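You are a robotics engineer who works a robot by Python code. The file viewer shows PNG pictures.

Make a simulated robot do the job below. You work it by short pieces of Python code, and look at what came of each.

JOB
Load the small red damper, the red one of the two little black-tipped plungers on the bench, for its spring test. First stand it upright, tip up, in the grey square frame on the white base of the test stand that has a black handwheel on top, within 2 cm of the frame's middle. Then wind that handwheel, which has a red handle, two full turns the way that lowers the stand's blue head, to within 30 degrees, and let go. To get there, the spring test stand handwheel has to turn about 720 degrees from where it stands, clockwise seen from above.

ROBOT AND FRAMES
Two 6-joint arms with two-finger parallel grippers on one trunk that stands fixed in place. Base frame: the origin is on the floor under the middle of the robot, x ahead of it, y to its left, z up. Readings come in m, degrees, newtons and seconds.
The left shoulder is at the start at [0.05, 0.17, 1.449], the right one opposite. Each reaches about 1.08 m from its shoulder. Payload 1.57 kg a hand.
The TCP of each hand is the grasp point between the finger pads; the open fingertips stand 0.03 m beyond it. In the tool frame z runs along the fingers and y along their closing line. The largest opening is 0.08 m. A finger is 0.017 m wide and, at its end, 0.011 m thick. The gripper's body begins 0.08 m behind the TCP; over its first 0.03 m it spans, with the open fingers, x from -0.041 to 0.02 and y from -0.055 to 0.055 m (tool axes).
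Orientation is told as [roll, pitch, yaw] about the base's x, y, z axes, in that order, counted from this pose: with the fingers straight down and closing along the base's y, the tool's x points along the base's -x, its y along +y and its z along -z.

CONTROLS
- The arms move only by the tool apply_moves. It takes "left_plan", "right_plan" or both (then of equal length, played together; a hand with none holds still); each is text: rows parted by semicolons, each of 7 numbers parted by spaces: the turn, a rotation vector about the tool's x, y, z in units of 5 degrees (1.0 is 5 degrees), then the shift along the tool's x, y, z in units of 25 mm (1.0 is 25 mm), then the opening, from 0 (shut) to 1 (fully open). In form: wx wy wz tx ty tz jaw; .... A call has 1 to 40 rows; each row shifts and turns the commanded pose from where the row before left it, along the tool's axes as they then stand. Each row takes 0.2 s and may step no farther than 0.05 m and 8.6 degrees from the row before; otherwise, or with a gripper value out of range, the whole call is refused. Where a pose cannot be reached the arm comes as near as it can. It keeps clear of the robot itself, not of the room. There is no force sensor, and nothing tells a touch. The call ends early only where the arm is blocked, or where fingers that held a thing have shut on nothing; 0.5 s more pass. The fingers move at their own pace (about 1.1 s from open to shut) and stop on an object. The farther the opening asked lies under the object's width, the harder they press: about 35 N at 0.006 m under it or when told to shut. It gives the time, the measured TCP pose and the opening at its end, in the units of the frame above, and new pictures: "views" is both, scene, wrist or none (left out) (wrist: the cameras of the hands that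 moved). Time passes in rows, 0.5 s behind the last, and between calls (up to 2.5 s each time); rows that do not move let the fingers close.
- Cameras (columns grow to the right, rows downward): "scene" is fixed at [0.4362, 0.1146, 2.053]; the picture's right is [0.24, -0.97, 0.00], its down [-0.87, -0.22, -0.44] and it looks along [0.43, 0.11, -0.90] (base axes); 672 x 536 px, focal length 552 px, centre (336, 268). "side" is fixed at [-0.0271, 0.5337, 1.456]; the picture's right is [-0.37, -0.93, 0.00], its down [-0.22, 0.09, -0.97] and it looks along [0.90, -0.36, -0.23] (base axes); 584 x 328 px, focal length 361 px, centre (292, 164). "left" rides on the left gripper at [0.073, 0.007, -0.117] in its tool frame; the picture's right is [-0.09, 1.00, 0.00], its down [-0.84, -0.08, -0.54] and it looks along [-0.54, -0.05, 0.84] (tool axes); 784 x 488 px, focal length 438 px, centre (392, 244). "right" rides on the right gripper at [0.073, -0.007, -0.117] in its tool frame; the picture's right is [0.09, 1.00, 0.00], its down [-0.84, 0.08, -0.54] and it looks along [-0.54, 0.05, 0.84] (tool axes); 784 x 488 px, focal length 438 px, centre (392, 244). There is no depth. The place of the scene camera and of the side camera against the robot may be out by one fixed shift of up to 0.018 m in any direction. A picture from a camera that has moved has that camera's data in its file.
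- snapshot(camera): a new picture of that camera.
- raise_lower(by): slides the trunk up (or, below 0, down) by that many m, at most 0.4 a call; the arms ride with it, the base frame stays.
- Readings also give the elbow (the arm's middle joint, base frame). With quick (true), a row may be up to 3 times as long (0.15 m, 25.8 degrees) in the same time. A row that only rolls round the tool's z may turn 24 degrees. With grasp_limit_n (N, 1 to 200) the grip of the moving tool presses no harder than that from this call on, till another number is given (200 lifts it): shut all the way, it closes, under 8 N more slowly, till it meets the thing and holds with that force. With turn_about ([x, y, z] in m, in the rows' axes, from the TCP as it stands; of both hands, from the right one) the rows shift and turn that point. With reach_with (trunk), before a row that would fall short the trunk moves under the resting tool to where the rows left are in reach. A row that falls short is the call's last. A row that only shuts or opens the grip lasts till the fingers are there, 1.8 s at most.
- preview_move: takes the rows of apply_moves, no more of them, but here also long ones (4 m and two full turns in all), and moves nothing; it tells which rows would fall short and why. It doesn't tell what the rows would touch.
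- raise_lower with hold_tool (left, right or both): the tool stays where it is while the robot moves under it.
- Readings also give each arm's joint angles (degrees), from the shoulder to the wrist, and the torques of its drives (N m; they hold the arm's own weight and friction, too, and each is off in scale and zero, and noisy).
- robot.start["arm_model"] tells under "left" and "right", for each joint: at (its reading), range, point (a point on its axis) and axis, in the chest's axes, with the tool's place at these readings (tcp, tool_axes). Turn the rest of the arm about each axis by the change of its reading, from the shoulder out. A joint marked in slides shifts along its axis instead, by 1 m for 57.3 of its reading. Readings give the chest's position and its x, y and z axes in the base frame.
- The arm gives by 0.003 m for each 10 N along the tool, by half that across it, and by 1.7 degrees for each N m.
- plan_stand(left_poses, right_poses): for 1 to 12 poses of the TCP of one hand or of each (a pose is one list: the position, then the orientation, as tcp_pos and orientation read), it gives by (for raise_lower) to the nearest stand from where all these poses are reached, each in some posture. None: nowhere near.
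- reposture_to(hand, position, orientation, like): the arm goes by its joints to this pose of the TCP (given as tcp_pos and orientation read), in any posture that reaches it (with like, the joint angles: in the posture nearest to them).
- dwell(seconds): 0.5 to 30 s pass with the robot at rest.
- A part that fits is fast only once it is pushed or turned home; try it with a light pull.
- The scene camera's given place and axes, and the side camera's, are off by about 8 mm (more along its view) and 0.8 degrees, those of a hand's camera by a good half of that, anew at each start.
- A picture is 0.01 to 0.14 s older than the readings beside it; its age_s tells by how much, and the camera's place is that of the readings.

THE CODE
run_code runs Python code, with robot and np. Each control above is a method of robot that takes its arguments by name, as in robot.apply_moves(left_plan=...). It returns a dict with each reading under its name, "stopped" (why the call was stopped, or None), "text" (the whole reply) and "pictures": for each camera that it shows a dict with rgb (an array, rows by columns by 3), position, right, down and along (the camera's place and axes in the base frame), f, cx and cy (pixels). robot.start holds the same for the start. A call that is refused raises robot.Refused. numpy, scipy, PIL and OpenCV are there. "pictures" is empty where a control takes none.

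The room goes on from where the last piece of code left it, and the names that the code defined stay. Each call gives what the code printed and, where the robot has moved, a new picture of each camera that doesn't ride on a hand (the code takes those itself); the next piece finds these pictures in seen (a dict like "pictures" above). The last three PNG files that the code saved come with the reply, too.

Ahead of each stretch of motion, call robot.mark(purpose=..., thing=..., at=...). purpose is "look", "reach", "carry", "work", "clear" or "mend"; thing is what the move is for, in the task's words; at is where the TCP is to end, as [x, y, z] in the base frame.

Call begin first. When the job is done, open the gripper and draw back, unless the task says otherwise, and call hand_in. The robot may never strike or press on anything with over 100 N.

Request:
begin()

```text
The code runs in /workdir/runs/start0.
time_s: 0.0
left_tcp_pos: [0.7939, 0.1692, 1.2267]
left_orientation: [0.0, 0.1, 0.0]
left_grip_width: 0.08
left_joint angles: [0.0, 0.0, 9.8, 9.8, 0.0, -89.9, -0.1]
left_joint torques: [-0.1, -0.01, 0.06, 0.19, 0.0, -0.04, 0.01]
left_elbow: [0.69, 0.169, 1.4463]
right_tcp_pos: [0.7933, -0.1708, 1.2278]
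right_orientation: [0.0, 0.0, 0.0]
right_grip_width: 0.0801
right_joint angles: [0.0, 0.0, 8.5, 11.1, 0.0, -90.0, 0.0]
right_joint torques: [-0.02, 0.02, -0.06, -0.08, 0.01, -0.02, 0.0]
right_elbow: [0.6935, -0.1702, 1.4487]
trunk travel left (down, up): [-0.954, 0.016]
chest position: [0.001, -0.0006, 1.4485]
chest axes: [[1.0, 0.0, -0.0009], [0.0, 1.0, 0.0], [0.0009, 0.0, 1.0]]
at 0 s; pictures: scene, side
```

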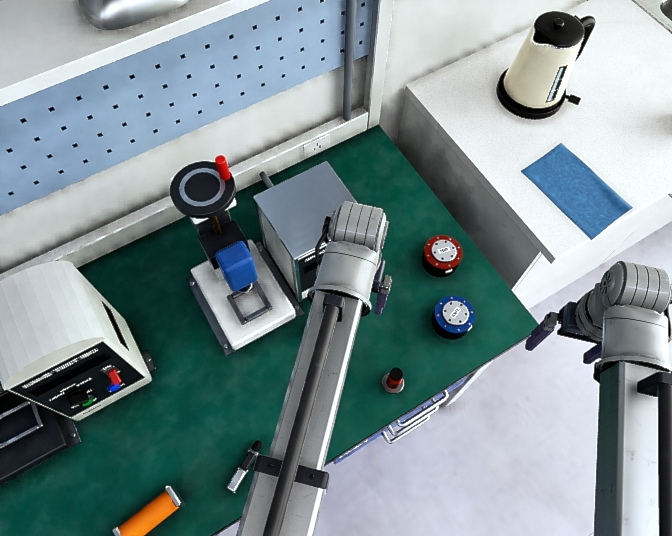

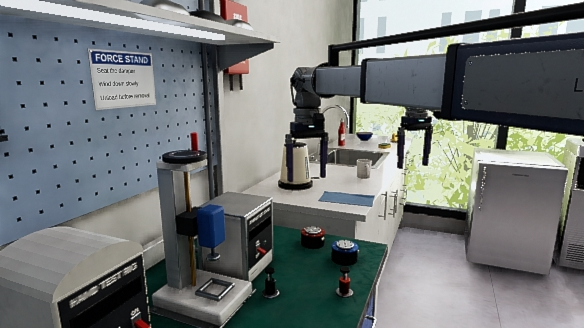

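```python
from PIL import Image
import json
print(robot.start.keys())
print(robot.start['arm_model'])
P={}
for c in ['scene','side','left','right']:
    r=robot.snapshot(camera=c)
    p=r['pictures'][c]; P[c]=p
    print(c,{k:v for k,v in p.items() if k!='rgb'})
def save(p,name,crop=None,s=1):
    im=Image.fromarray(np.asarray(p['rgb']).astype(np.uint8))
    if crop: im=im.crop(crop)
    im=im.resize((int(im.width*s),int(im.height*s)),Image.LANCZOS)
    im.save(name)
save(P['scene'],'a.png',s=2)
save(P['side'],'b.png',(130,110,420,328),s=5)
save(P['left'],'c.png',s=1.5)
```

```text
dict_keys(['stopped', 'text', 'time_s', 'left_tcp_pos', 'left_orientation', 'left_grip_width', 'left_joint angles', 'left_joint torques', 'left_elbow', 'right_tcp_pos', 'right_orientation', 'right_grip_width', 'right_joint angles', 'right_joint torques', 'right_elbow', 'trunk travel left (down, up)', 'chest position', 'chest axes', 'pictures', 'arm_model'])
{'left': {'at': [0.01, 0.0, 9.81, 9.81, 0.0, -89.9, -0.05], 'range': [[-107.0, 107.0], [0.0, 0.0], [0.0, 14.0], [0.0, 14.0], [-164.0, 164.0], [-115.0, 115.0], [-172.0, 172.0]], 'point': [[0.0488, 0.17, -0.1093], [0.0487, 0.17, 0.0007], [0.4999, 0.1701, 0.0011], [0.6911, 0.1702, 0.0013], [0.6911, 0.1702, 0.0013], [0.7911, 0.1702, 0.0014], [0.7912, 0.1702, -0.0636]], 'axis': [[-0.0009, 0.0, 1.0], [0.0, 0.0, 0.0], [1.0, 0.0003, 0.0009], [1.0, 0.0003, 0.0009], [-1.0, -0.0003, -0.0009], [0.0002, -1.0, 0.0], [-0.0026, 0.0, 1.0]], 'slides': [False, False, True, True, False, False, False], 'tcp': [0.7916, 0.1702, -0.2186], 'tool_axes': [[-1.0, 0.0007, -0.0026], [0.0007, 1.0, 0.0], [0.0026, 0.0, -1.0]]}, 'right': {'at': [0.0, 0.0, 8.53, 11.09, 0.0, -90.0, 0.0], 'range': [[-107.0, 107.0], [0.0, 0.0], [0.0, 14.0], [0.0, 14.0], [-164.0, 164.0], [-115.0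, 115.0], [-172.0, 172.0]], 'point': [[0.0488, -0.17, -0.1093], [0.0487, -0.17, 0.0007], [0.4776, -0.17, 0.0011], [0.6912, -0.17, 0.0013], [0.6912, -0.17, 0.0013], [0.7912, -0.17, 0.0014], [0.7913, -0.17, -0.0636]], 'axis': [[0.0009, 0.0, -1.0], [0.0, 0.0, 0.0], [1.0, 0.0, 0.0009], [1.0, 0.0, 0.0009], [1.0, 0.0, 0.0009], [0.0, -1.0, 0.0], [0.0009, 0.0, -1.0]], 'slides': [False, False, True, True, False, False, False], 'tcp': [0.7914, -0.1701, -0.2186], 'tool_axes': [[-1.0, 0.0001, -0.0009], [0.0001, 1.0, 0.0], [0.0009, 0.0, -1.0]]}}
scene {'position': array([0.4362, 0.1146, 2.053 ]), 'right': array([ 0.2439, -0.9698,  0.    ]), 'down': array([-0.8714, -0.2192, -0.4389]), 'along': array([ 0.4256,  0.1071, -0.8985]), 'f': 552.0, 'cx': 336.0, 'cy': 268.0, 'age_s': 0.031}
side {'position': array([-0.0271,  0.5337,  1.456 ]), 'right': array([-0.3724, -0.9281,  0.    ]), 'down': array([-0.2178,  0.0874, -0.9721]), 'along': array([ 0.9022, -0.362 , -0.2346]), 'f': 360.9, 'cx': 292.0, 'cy': 164.0, 'age_s': 0.019}
left {'position': array([0.7207, 0.1783, 1.3459]), 'right': array([9.220e-02, 9.958e-01, 6.000e-04]), 'down': array([ 0.836 , -0.0778,  0.543 ]), 'along': array([ 0.5408, -0.0495, -0.8397]), 'f': 437.7, 'cx': 392.0, 'cy': 244.0, 'age_s': 0.02}
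right {'position': array([ 0.72  , -0.1764,  1.3439]), 'right': array([-9.260e-02,  9.957e-01,  3.000e-04]), 'down': array([0.8374, 0.0778, 0.5409]), 'along': array([ 0.5386,  0.0503, -0.8411]), 'f': 437.7, 'cx': 392.0, 'cy': 244.0, 'age_s': 0.042}
at 0 s; pictures: a.png, b.png, c.png
```

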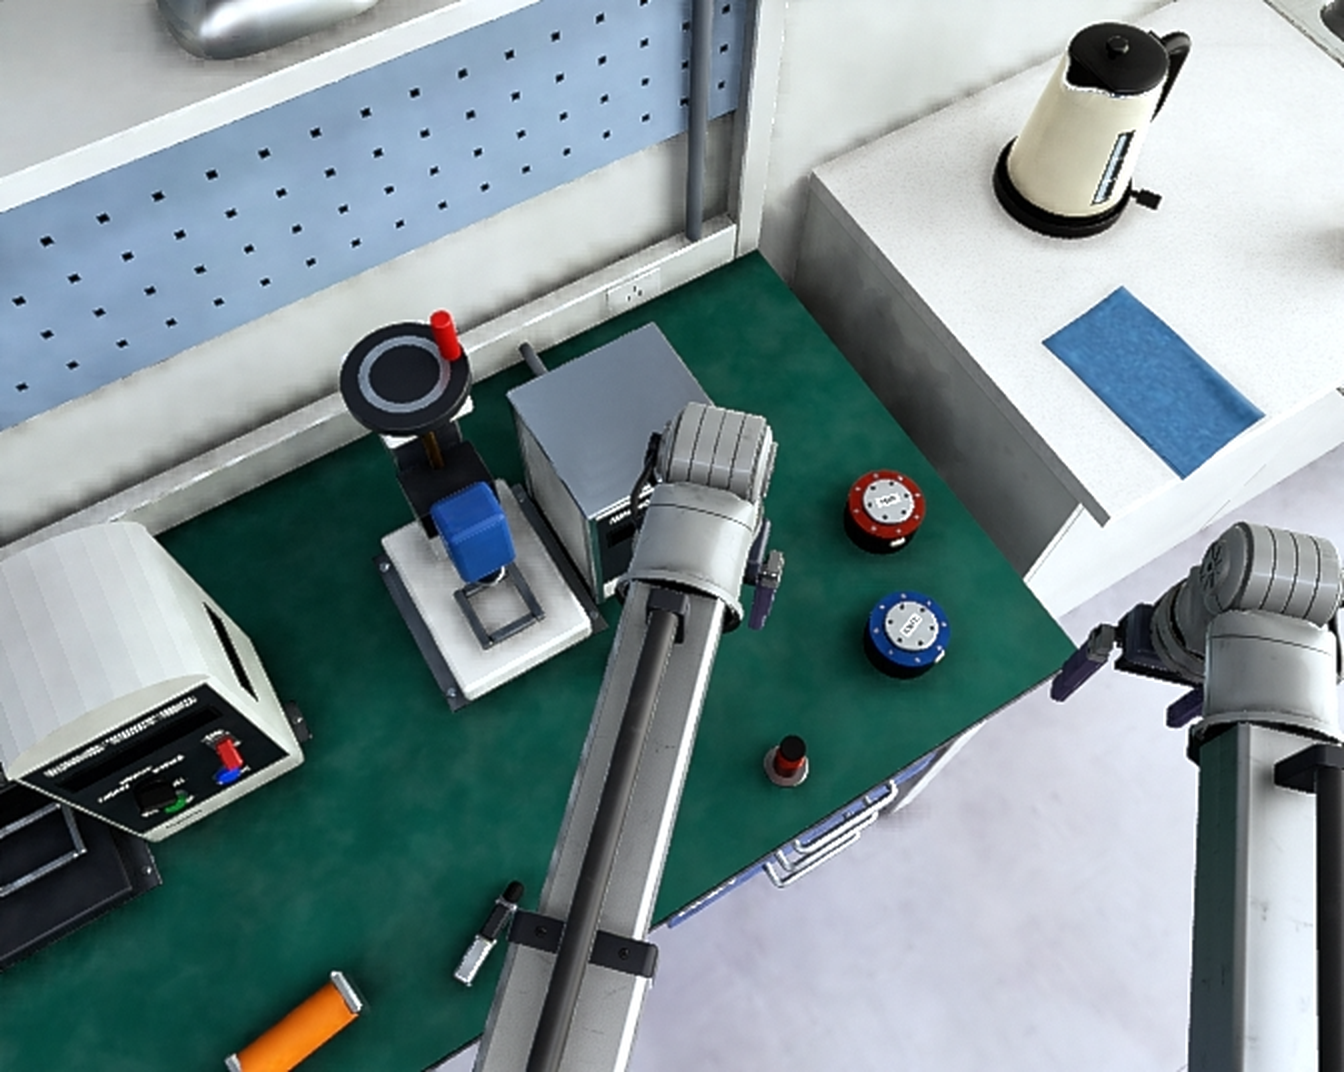

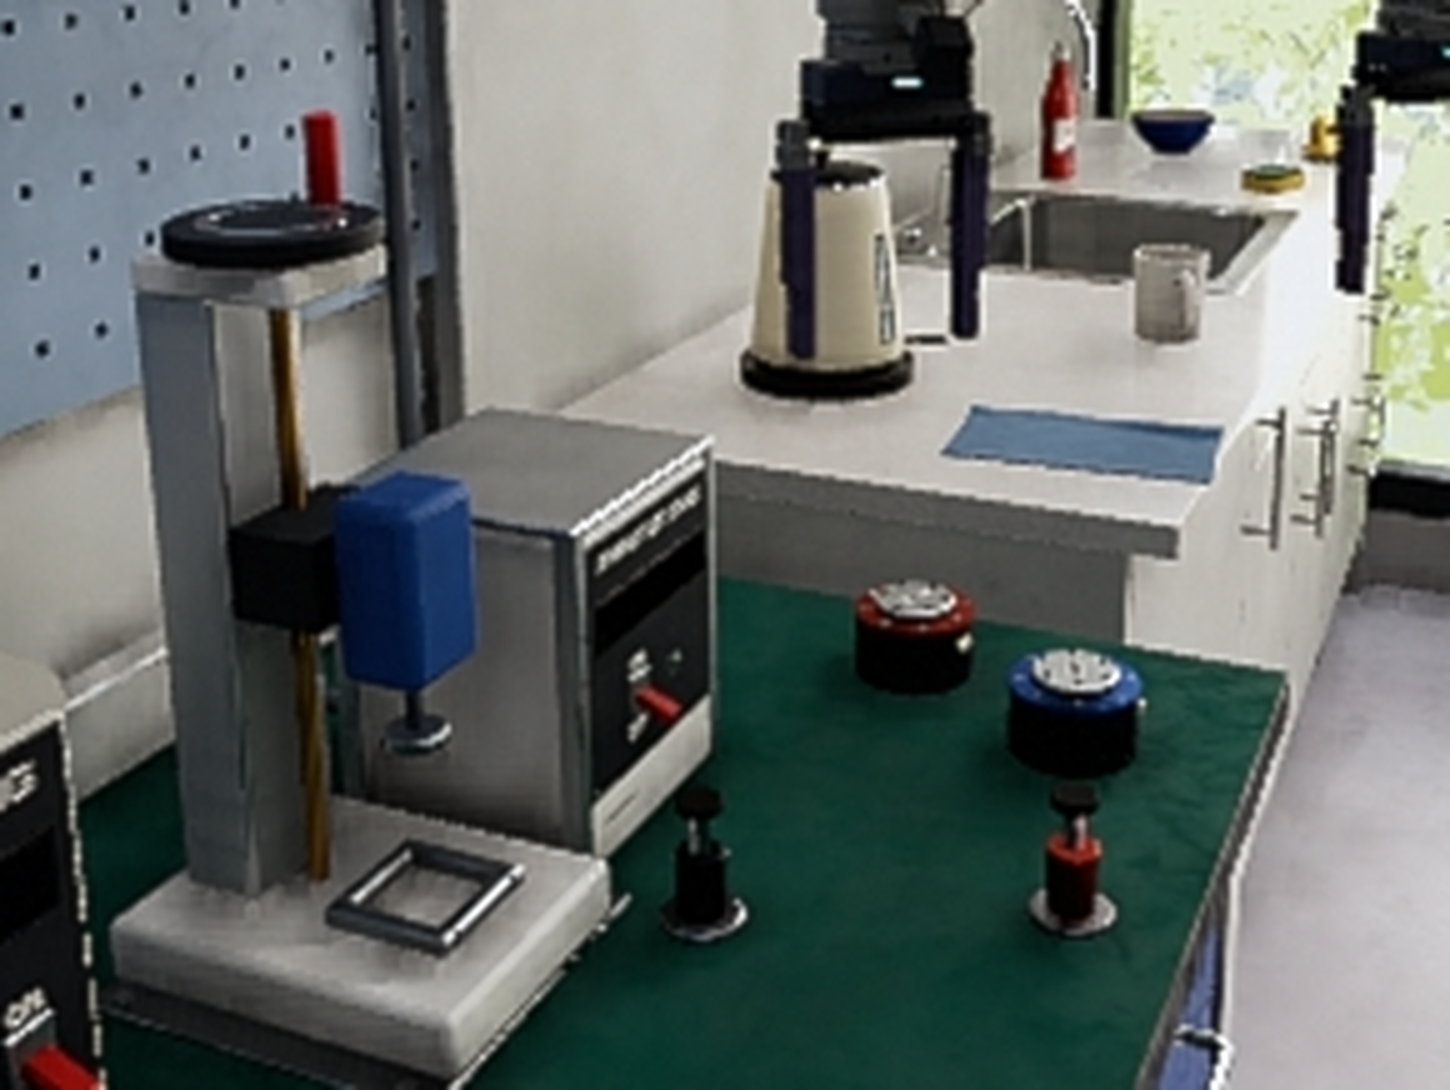

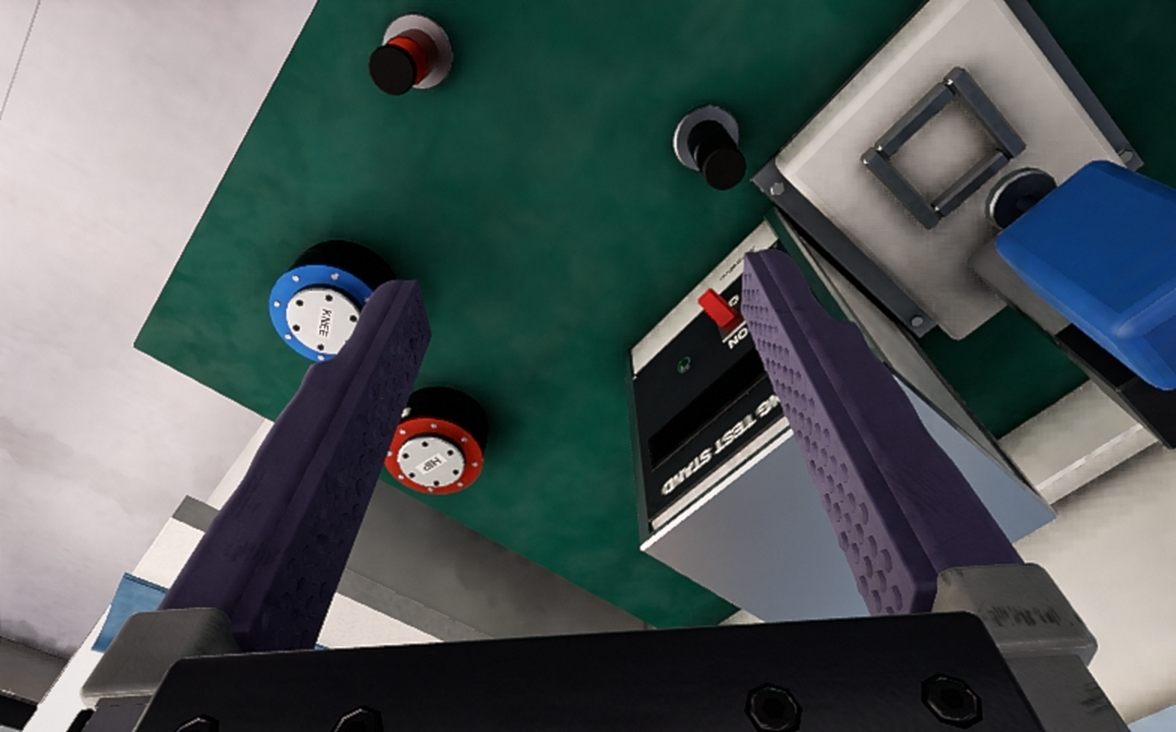

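```python
from PIL import ImageDraw
def grid(p,name,crop,s,step=10):
    im=Image.fromarray(np.asarray(p['rgb']).astype(np.uint8)).crop(crop)
    im=im.resize((int(im.width*s),int(im.height*s)),Image.BICUBIC)
    d=ImageDraw.Draw(im)
    for x in range((crop[0]//step+1)*step,crop[2],step):
        X=(x-crop[0])*s
        d.line([(X,0),(X,8)],fill=(255,255,0)); d.text((X+2,8),str(x),fill=(255,255,0))
        for y in range((crop[1]//step+1)*step,crop[3],step):
            Y=(y-crop[1])*s
            d.point([(X,Y),(X+1,Y),(X-1,Y),(X,Y+1),(X,Y-1)],fill=(255,255,0))
    for y in range((crop[1]//step+1)*step,crop[3],step):
        Y=(y-crop[1])*s
        d.line([(0,Y),(8,Y)],fill=(255,255,0)); d.text((10,Y-4),str(y),fill=(255,255,0))
    im.save(name)
grid(P['scene'],'a.png',(160,140,320,370),5)
save(P['right'],'b.png',s=1.5)
grid(P['side'],'c.png',(140,120,370,328),5)
```

```text
at 0 s; pictures: a.png, b.png, c.png
```

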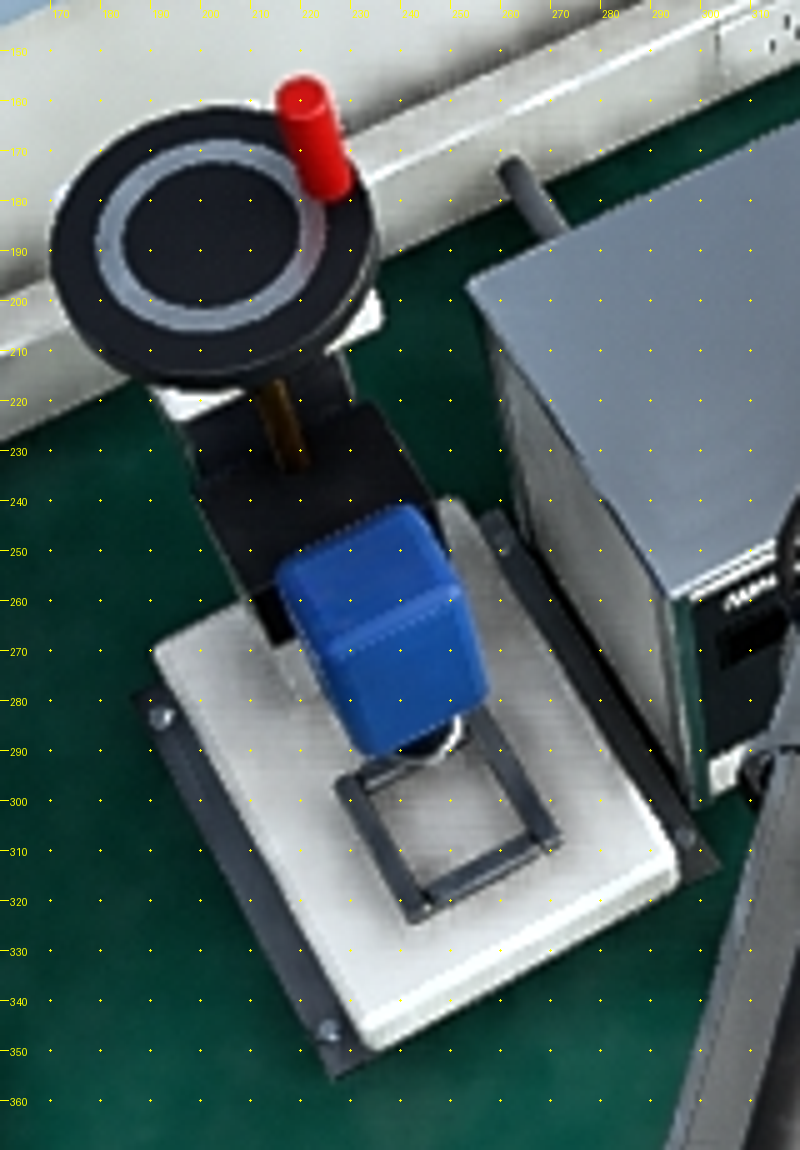

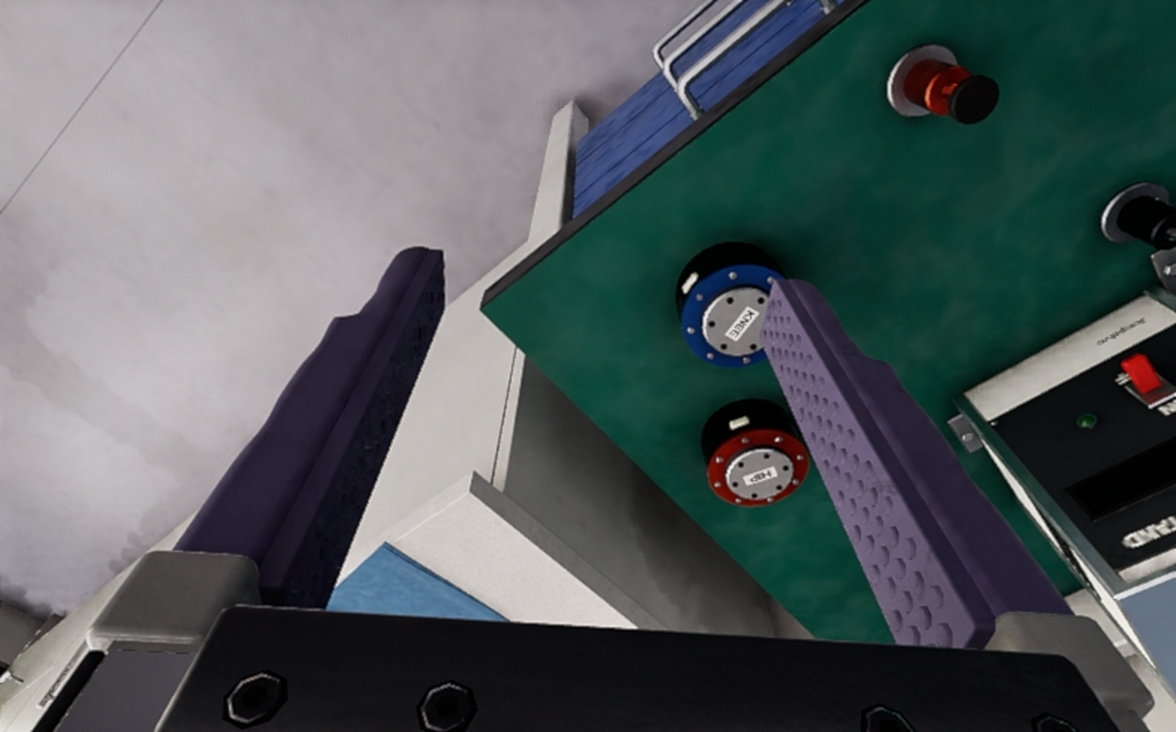

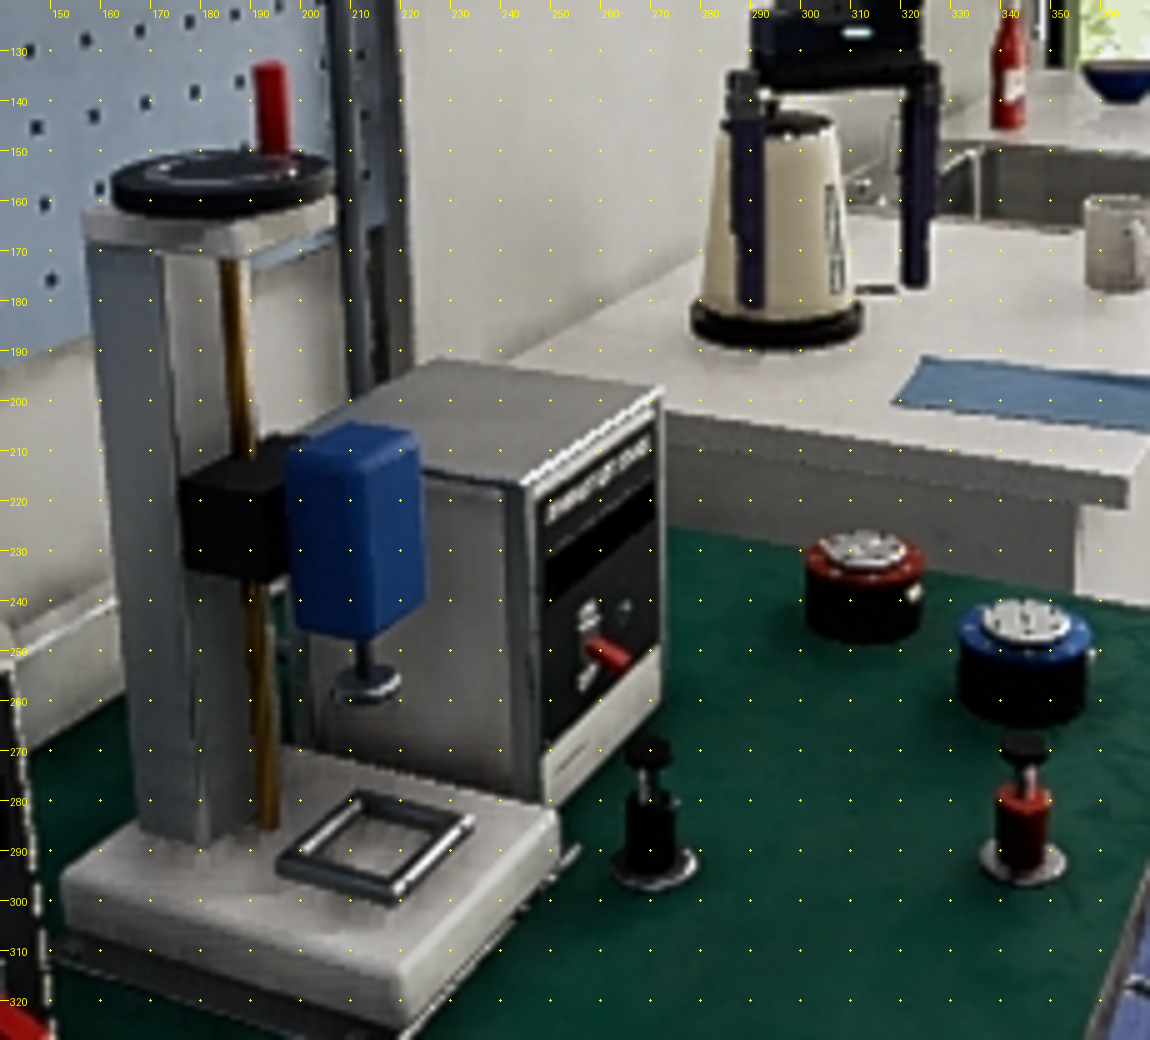

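```python
grid(P['left'],'a.png',(430,0,784,270),4,20)
grid(P['left'],'b.png',(80,0,340,340),4,20)
grid(P['right'],'c.png',(430,0,784,350),4,20)
```

```text
at 0 s; pictures: a.png, b.png, c.png
```

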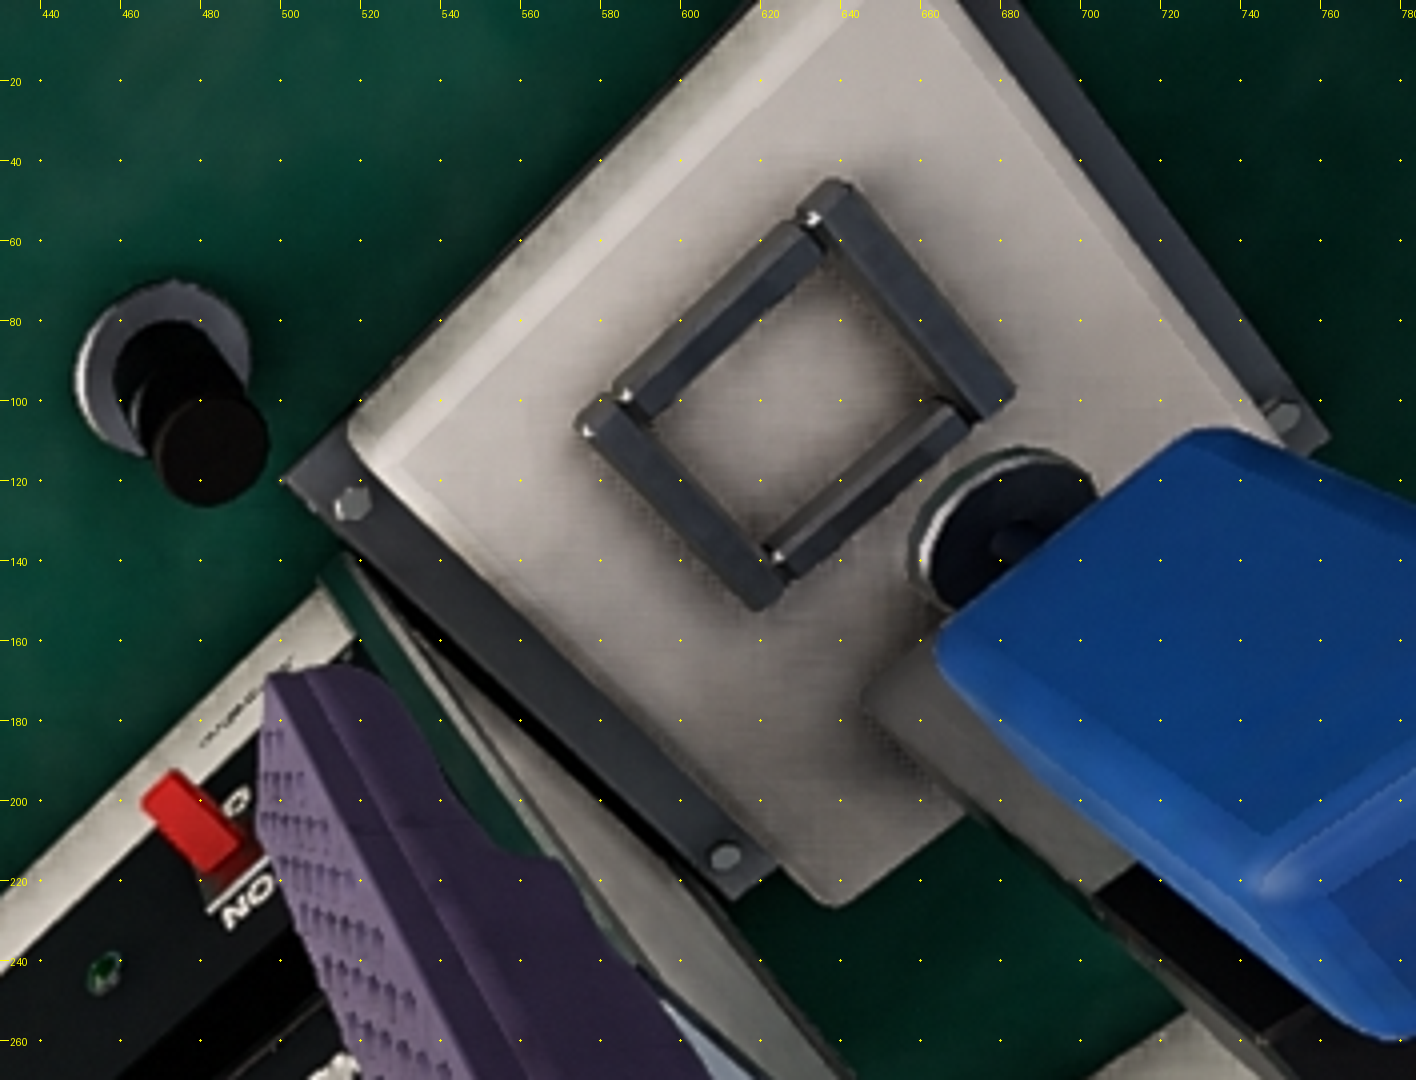

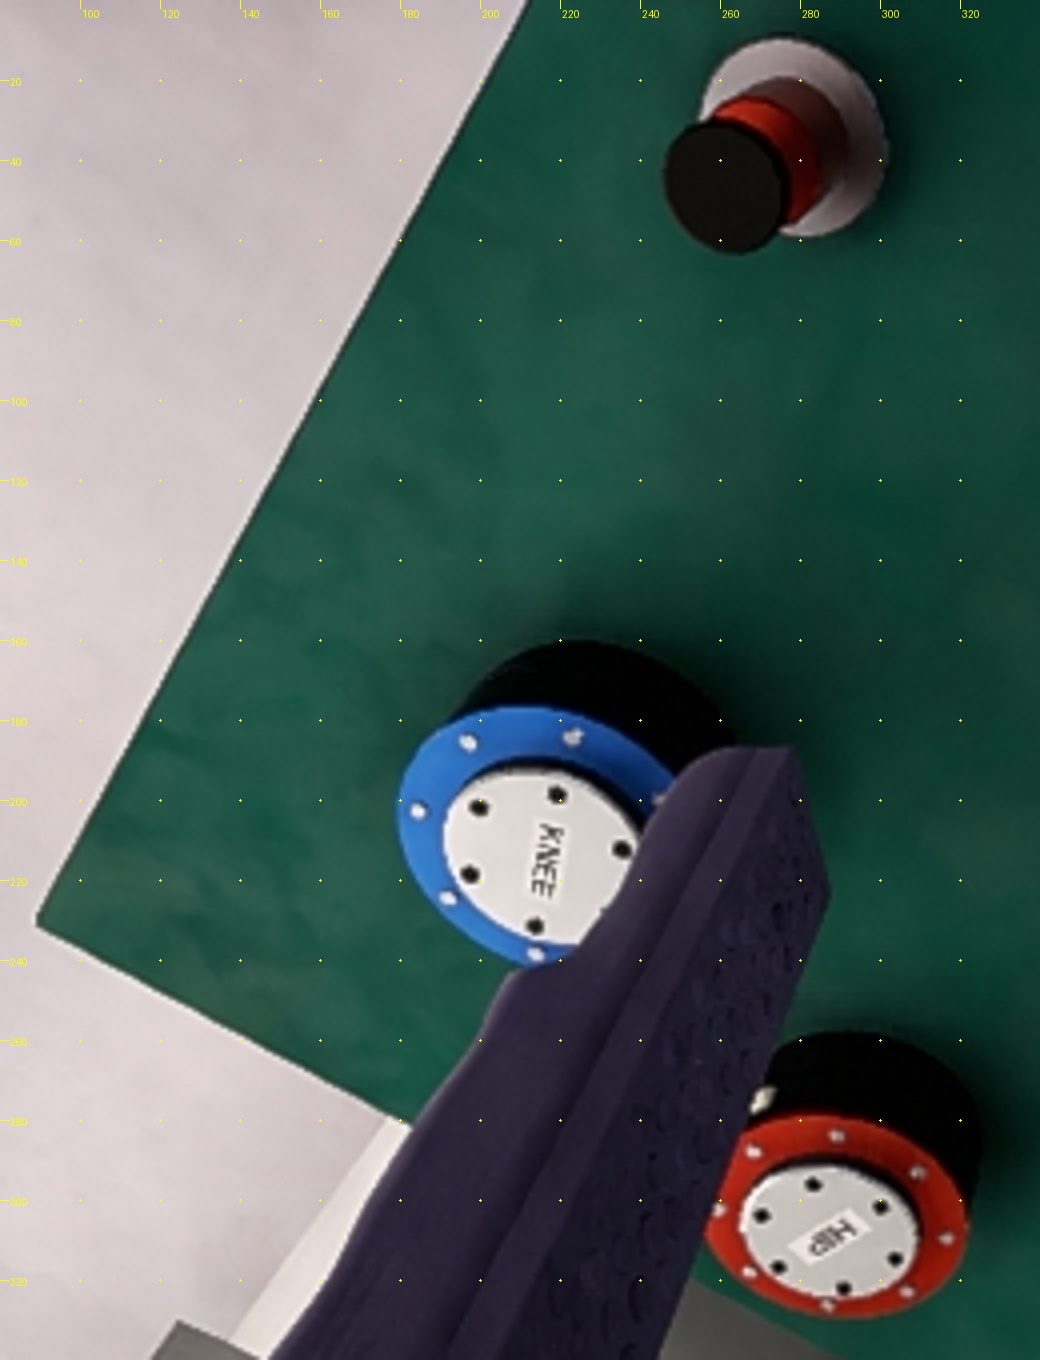

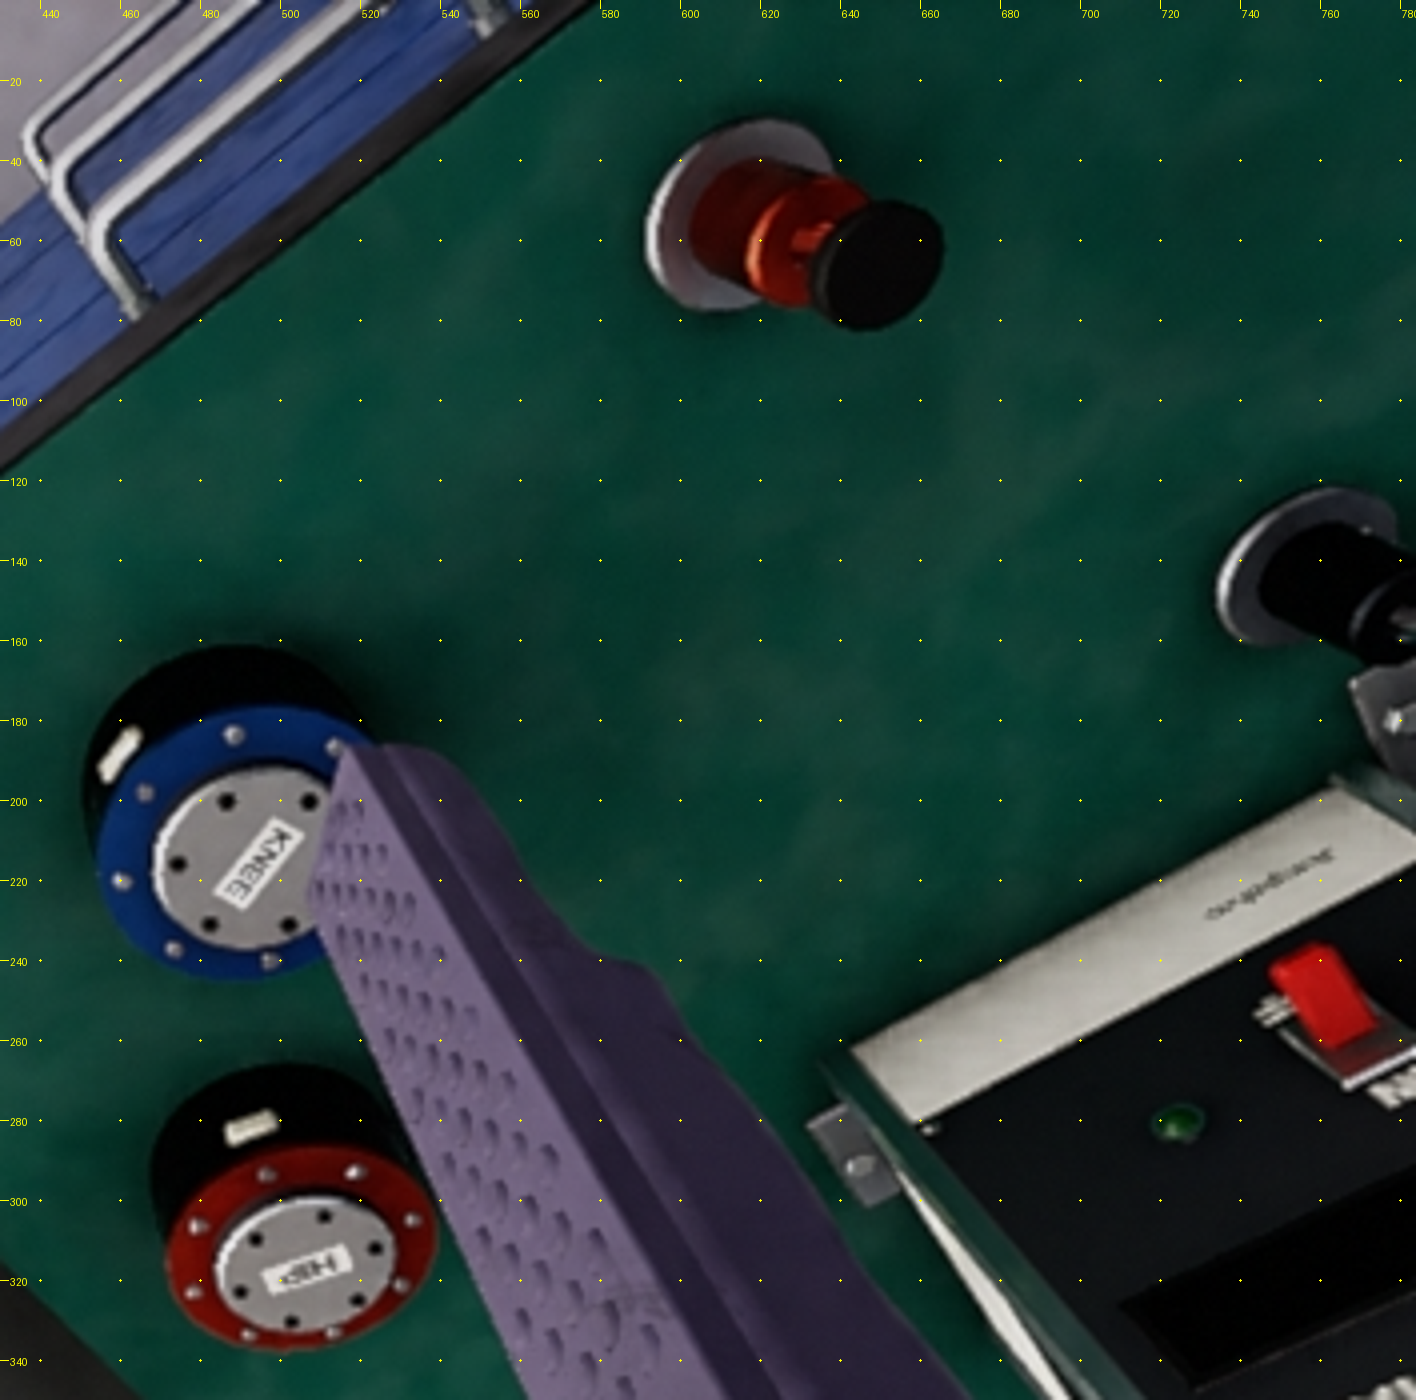

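```python
grid(P['scene'],'a.png',(360,220,620,410),5,10)
grid(P['side'],'b.png',(270,100,450,320),5,10)
```

```text
at 0 s; pictures: a.png, b.png
```

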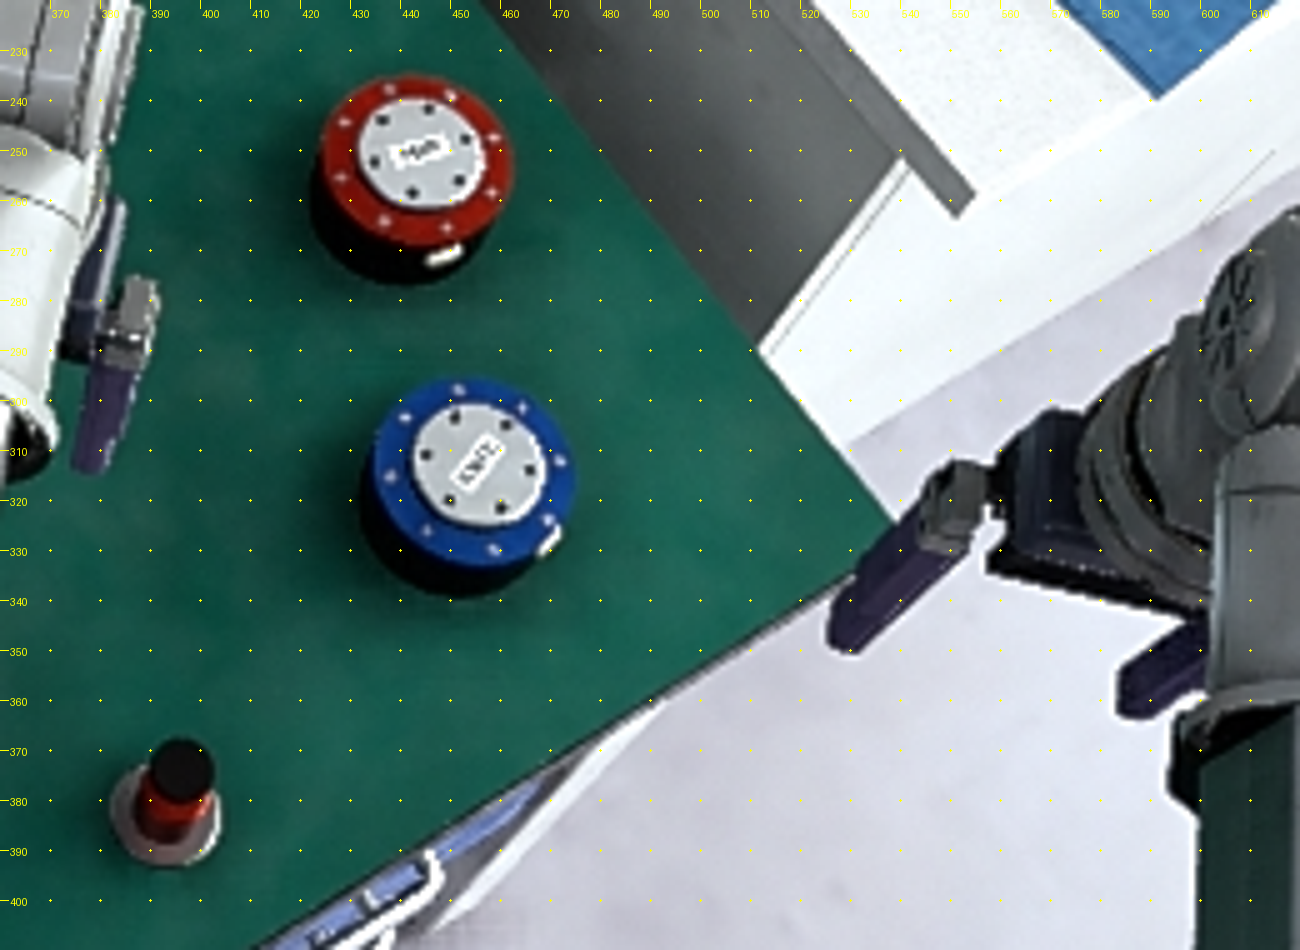

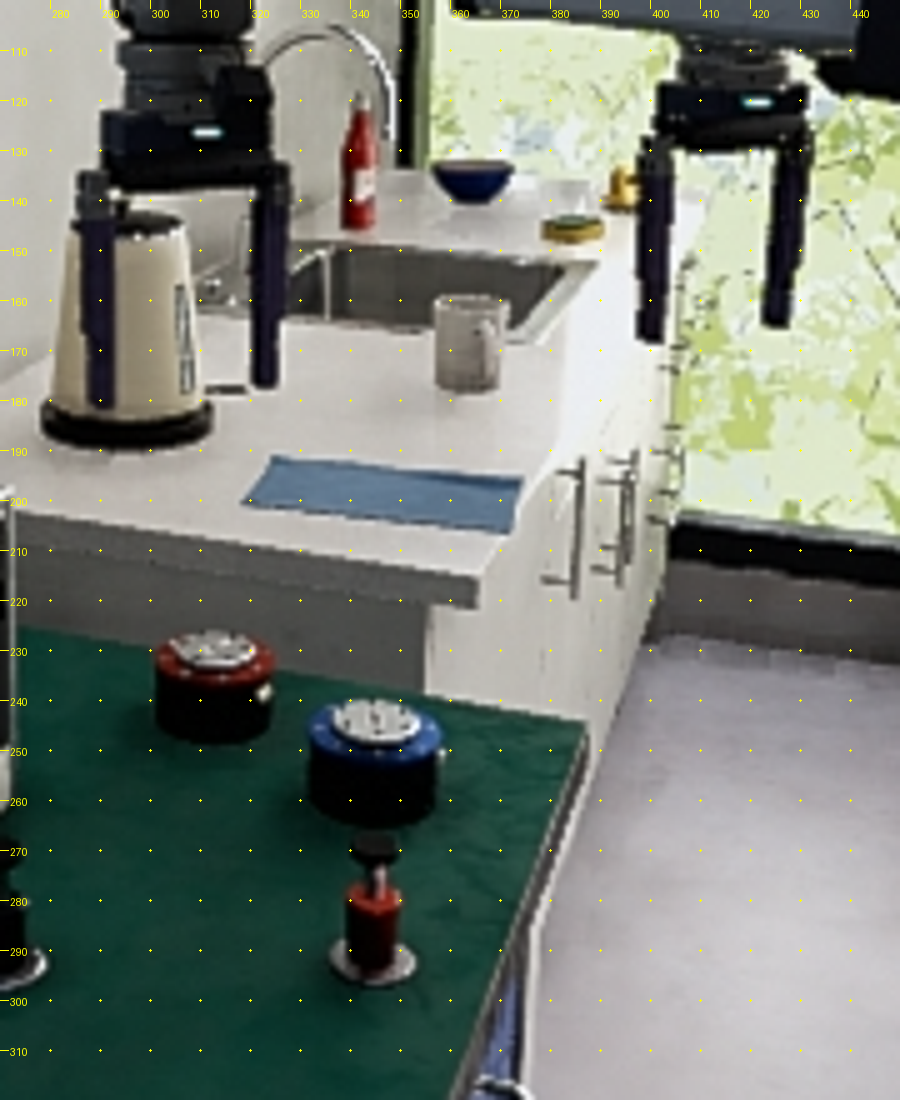

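```python
from scipy.optimize import least_squares
from scipy.spatial.transform import Rotation as Rot
np.set_printoptions(precision=4,suppress=True,linewidth=150)
R0=np.diag([-1.,1,-1])
def Rof(o): return Rot.from_euler('xyz',o,degrees=True).as_matrix()@R0
def oof(R): return Rot.from_matrix(R@R0.T).as_euler('xyz',degrees=True)
def camR(p):
    M=np.array([p['right'],p['down'],p['along']]).T
    u,s,v=np.linalg.svd(M); return u@v
cams=['scene','side','left','right']
V={c:(c,P[c]) for c in cams}
obs={
'red_top':dict(scene=(396.3,373.3),side=(345,268),left=(261.2,47),right=(650.3,66.3)),
'red_base':dict(scene=(393,382.7),side=(344.6,292),left=(278.3,34.3),right=(615.8,53.5)),
'knee':dict(scene=(455.8,312.4),side=(345.2,244),left=(216.5,215.5),right=(494.7,216)),
'hip':dict(scene=(444,250),side=(312.8,229.7),left=(287.1,309.2),right=(507,317.3)),
'corner':dict(side=(387.3,244.3),left=(89,230.5),right=(321,206)),
'fA':dict(scene=(227,296.3),left=(684,98),side=(195.5,292)),
'fB':dict(scene=(242.5,323.3),left=(640.5,46),side=(219,298)),
'fC':dict(scene=(272,308),left=(575,107.5),side=(235,283.5)),
'fD':dict(left=(620,153),side=(211.5,278)),
'b1':dict(scene=(297,307),left=(518,126),right=(780,179.5)),
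'b2':dict(scene=(260.5,249.5),left=(611.5,214.3)),
'b3':dict(scene=(192.3,283.2),left=(750.5,103.5)),
'blk_top':dict(left=(482.7,112.8),side=(269.5,269)),
'blk_base':dict(left=(470.7,92),side=(271,292.5),right=(757.5,141.5)),
'h_top':dict(scene=(220.3,159),side=(193.8,132.6)),
'h_base':dict(scene=(225,176),side=(195,151.5)),
'wheel':dict(scene=(202,187),side=(184.3,154)),
'boxFR':dict(left=(427.3,364),side=(272.5,197.5)),
'boxFL':dict(scene=(294,259),side=(245,216.5)),
'cloth':dict(scene=(591.5,239.7),side=(372.5,206.7),right=(257.3,362),left=(83.3,382)),
'platen':dict(left=(682,134),side=(213.3,256)),
'Lp':dict(side=(290.3,181.3)),'Lm':dict(side=(323,177.3),scene=(377.5,312.5)),
'Rp':dict(side=(400,168.3),scene=(529,347.5)),'Rm':dict(side=(425,165.3),scene=(587,360.5)),
}
known={'Lp':[0.7939,0.1692+.0455,1.1967],'Lm':[0.7939,0.1692-.0455,1.1967],'Rp':[0.7933,-0.1708+.0455,1.1978],'Rm':[0.7933,-0.1708-.0455,1.1978]}
corr={c:np.zeros(6) for c in cams}
def pose(v,cr=None):
    c,p=V[v]; d=(cr or corr)[c]; R=camR(p)
    return np.array(p['position'])+R@d[:3], R@Rot.from_rotvec(d[3:]).as_matrix(), p
def proj(v,X,cr=None):
    o,R,p=pose(v,cr); q=(np.asarray(X)-o)@R
    return np.stack([p['cx']+p['f']*q[...,0]/q[...,2],p['cy']+p['f']*q[...,1]/q[...,2]],-1)
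def ray(v,uv):
    o,R,p=pose(v); d=R@np.array([(uv[0]-p['cx'])/p['f'],(uv[1]-p['cy'])/p['f'],1]); return o,d/np.linalg.norm(d)
def atz(v,uv,z):
    o,d=ray(v,uv); return o+d*(z-o[2])/d[2]
def tri(ob):
    A=np.zeros((3,3));b=np.zeros(3)
    for v,uv in ob.items():
        o,d=ray(v,uv);M=np.eye(3)-np.outer(d,d);A+=M;b+=M@o
    return np.linalg.solve(A,b)
def BA(extra=None,show=True):
    global corr,X
    names=list(obs)
    x0=np.concatenate([corr[c] for c in cams]+[known[n] if n in known else tri(obs[n]) for n in names])
    def un(x):
        return {c:x[6*i:6*i+6] for i,c in enumerate(cams)},{n:x[24+3*i:27+3*i] for i,n in enumerate(names)}
    def f(x):
        cr,X=un(x);r=[]
        for c in cams:
            k=1 if c in('scene','side') else .55
            r+=list(cr[c][:3]/(0.008*k*(1 if k==1 else .6)))+list(cr[c][3:]/np.radians(.6*k))
        for n in names:
            for v,uv in obs[n].items(): r+=list((proj(v,X[n],cr)-uv)/(1.2 if n in known else .6))
            if n in known: r+=list((X[n]-known[n])/.0015)
        if extra: r+=list(extra(X))
        return np.array(r)
    s=least_squares(f,x0,loss='soft_l1',x_scale=.01); corr,X=un(s.x)
    if show:
        for c in cams: print(c,corr[c][:3],np.degrees(corr[c][3:]))
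        for n in names: print(n,X[n],{v:np.round(proj(v,X[n])-uv,1).tolist() for v,uv in obs[n].items()})
def extra(X):
    return [(X['red_base'][2]-X['blk_base'][2])/.001,(X['b1'][2]-X['b2'][2])/.001,(X['b1'][2]-X['b3'][2])/.001,(X['red_base'][2]-X['corner'][2]-.004)/.002,
      *((X['red_top']-X['red_base'])[:2]/.001),*((X['blk_top']-X['blk_base'])[:2]/.001),*[(X['fA'][2]-X[k][2])/.001 for k in('fB','fC','fD')]]
BA(extra)
```

```text
scene [ 0.0037 -0.0112  0.0121] [-0.1216  0.401  -0.0372]
side [-0.0039  0.0075 -0.0002] [ 0.3921 -0.0991  0.4849]
left [ 0.0017  0.001  -0.0012] [-0.3322  0.1641  0.0057]
right [-0.0021  0.0019  0.0003] [ 0.3543 -0.0308 -0.024 ]
red_top [0.7766 0.0597 0.9274] {'scene': [-0.0, 0.4], 'side': [-0.3, 0.8], 'left': [-0.3, -0.3], 'right': [0.1, 0.7]}
red_base [0.7763 0.0596 0.8554] {'scene': [-0.1, -0.1], 'side': [-0.4, -0.4], 'left': [-0.1, 0.2], 'right': [0.0, -0.2]}
knee [ 0.9487 -0.041   0.9099] {'scene': [-0.3, -0.0], 'side': [-0.2, -0.5], 'left': [-0.0, -0.3], 'right': [-0.2, 0.1]}
hip [1.0962 0.0082 0.9101] {'scene': [-0.0, 0.1], 'side': [0.3, -0.3], 'left': [0.2, 0.0], 'right': [-0.1, 0.0]}
corner [ 0.9852 -0.2442  0.8525] {'side': [0.4, 0.0], 'left': [0.2, -0.3], 'right': [-0.1, 0.3]}
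fA [0.8652 0.4622 0.901 ] {'scene': [0.1, 0.1], 'left': [-0.0, -0.0], 'side': [-0.4, -0.0]}
fB [0.8121 0.4083 0.9011] {'scene': [0.1, 0.2], 'left': [0.1, 0.2], 'side': [0.2, 0.2]}
fC [0.8647 0.3547 0.9009] {'scene': [0.9, -0.5], 'left': [0.2, -0.2], 'side': [0.0, 0.0]}
fD [0.9187 0.4096 0.9009] {'left': [0.1, 0.0], 'side': [0.1, -0.0]}
b1 [0.8958 0.3106 0.854 ] {'scene': [-0.1, 0.3], 'left': [-0.1, 0.3], 'right': [0.1, -0.1]}
b2 [1.0231 0.4386 0.8541] {'scene': [0.1, -1.2], 'left': [-0.0, -0.4]}
b3 [0.8935 0.5676 0.8541] {'scene': [-0.2, 0.3], 'left': [-0.1, 0.1]}
blk_top [0.8525 0.2562 0.93  ] {'left': [0.1, -0.0], 'side': [0.5, 0.0]}
blk_base [0.8523 0.2561 0.8556] {'left': [0.0, 0.4], 'side': [-0.4, 0.1], 'right': [-0.0, -0.3]}
h_top [0.944  0.4267 1.3147] {'scene': [-0.1, -0.1], 'side': [0.3, 0.1]}
h_base [0.9456 0.428  1.2644] {'scene': [0.1, 0.1], 'side': [-0.2, -0.1]}
wheel [0.9139 0.458  1.2658] {'scene': [-0.0, -0.0], 'side': [0.0, 0.0]}
boxFR [1.0287 0.1847 1.0774] {'left': [0.0, 0.0], 'side': [0.2, 0.1]}
boxFL [0.911  0.3078 1.0741] {'scene': [0.1, 0.1], 'side': [-0.1, -0.0]}
cloth [ 1.2056 -0.3232  0.9148] {'scene': [0.0, 0.1], 'side': [-0.2, -0.0], 'right': [-0.0, -0.4], 'left': [0.0, 0.4]}
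platen [0.8648 0.409  0.9951] {'left': [-0.0, -0.0], 'side': [-0.1, -0.1]}
Lp [0.7939 0.2148 1.1968] {'side': [0.2, 0.1]}
Lm [0.7933 0.1234 1.1967] {'side': [-0.2, 0.4], 'scene': [-0.0, -0.8]}
Rp [ 0.793  -0.1252  1.1976] {'side': [0.4, -0.1], 'scene': [0.1, -0.5]}
Rm [ 0.7932 -0.2163  1.1977] {'side': [0.5, -0.1], 'scene': [-0.1, -0.3]}
at 0 s; pictures: none, as the robot has not moved
```

```python
def circ(c,r,z,n=48):
    a=np.linspace(0,2*np.pi,n+1); return np.stack([c[0]+r*np.cos(a),c[1]+r*np.sin(a),np.full(n+1,z)],1)
def overlay(v,crop,s,curves):
    im=Image.fromarray(np.asarray(V[v][1]['rgb']).astype(np.uint8)).crop(crop)
    im=im.point(lambda x:int(255*(x/255)**.65))
    im=im.resize((int(im.width*s),int(im.height*s)),Image.BICUBIC); d=ImageDraw.Draw(im)
    for C in curves:
        q=(proj(v,np.array(C))-crop[:2])*s; d.line([tuple(t) for t in q],fill=(255,255,0),width=1)
    return im
def row(ims,name):
    W=sum(i.width for i in ims);H=max(i.height for i in ims);o=Image.new('RGB',(W,H));x=0
    for i in ims:o.paste(i,(x,0));x+=i.width
    o.save(name)
D=np.array([.7764,.0596]); F=np.mean([X[k] for k in('fA','fB','fC','fD')],0); print(F)
cv=[circ(D,.024,.851),circ(D,.024,.855),circ(D,.015,.855),circ(D,.015,.899),circ(D,.013,.919),circ(D,.013,.929)]
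row([overlay('side',(328,258,362,302),14,cv),overlay('right',(585,20,672,90),7,cv),overlay('left',(240,0,310,70),7,cv)],'a.png')
def sq(c,h,z,ang=45):
    a=np.radians(ang+45+90*np.arange(5)); return np.stack([c[0]+h*2**.5*np.cos(a),c[1]+h*2**.5*np.sin(a),np.full(5,z)],1)
cv=[sq(F,.038,.901),sq(F,.038,.893),sq(F,.030,.901),circ(F,.018,.996),circ(F,.018,.990)]
row([overlay('side',(185,235,245,305),12,cv),overlay('left',(565,35,715,165),6,cv)],'b.png')
Wc=X['wheel'];Hh=(X['h_top']+X['h_base'])/2
cv=[circ(Wc,.055,1.265),circ(Wc,.055,1.253),circ(Hh,.008,1.265),circ(Hh,.008,1.315)]
row([overlay('side',(155,125,215,175),12,cv),overlay('scene',(165,150,245,225),10,cv)],'c.png')
for n,ob in dict(headTopFL=dict(scene=(226,270),side=(211,212.5)),headTopFR=dict(scene=(252,257),side=(224,206.5)),headBotFR=dict(scene=(257.5,278),side=(225,239),left=(664,162)),headBotFL=dict(scene=(233,291),side=(213.5,247.5),left=(732,107)),
  baseFL=dict(scene=(233,345),side=(220,315)),baseFR=dict(scene=(295,311),side=(251,282),left=(522,115))).items(): print(n,tri(ob))
for n,uv in dict(pen1=(257,445),pen2=(232,490),orange=(172,497),rig=(152,378),rig2=(78,420)).items(): print(n,atz('scene',uv,.86))
for t in ['0 0 0 0 0 2 1','0 0 0 0 0 4 1','0 0 0 0 0 12 1']:
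    print(robot.preview_move(left_plan=t)['text'])
```

```text
[0.8652 0.4087 0.901 ]
headTopFL [0.8327 0.4123 1.129 ]
headTopFR [0.8704 0.3735 1.127 ]
headBotFR [0.8696 0.3749 1.0355]
headBotFL [0.8308 0.4128 1.0358]
baseFL [0.7642 0.4165 0.8862]
baseFR [0.8725 0.3062 0.8893]
pen1 [0.5789 0.3066 0.86  ]
pen2 [0.4842 0.3289 0.86  ]
orange [0.4431 0.4402 0.86  ]
rig [0.6575 0.5703 0.86  ]
rig2 [0.536  0.6867 0.86  ]
left hand would fall short: row 1 (row 1: the arm can't take that pose from this posture; short by 0.049 m and 0.0 degrees; the last pose is in reach with the trunk moved by -0.05 m; with reach_with the robot looks for a place from which the rows are in reach)
left hand would fall short: row 1 (row 1: the arm can't take that pose from this posture; short by 0.099 m and 0.0 degrees; the last pose is in reach with the trunk moved by -0.1 m; with reach_with the robot looks for a place from which the rows are in reach)
left hand would fall short: row 1 (row 1: the arm can't take that pose from this posture; short by 0.299 m and 0.0 degrees; the last pose is in reach with the trunk moved by -0.3 m; with reach_with the robot looks for a place from which the rows are in reach)
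at 0 s; pictures: scene, side, a.png, b.png, c.png
```

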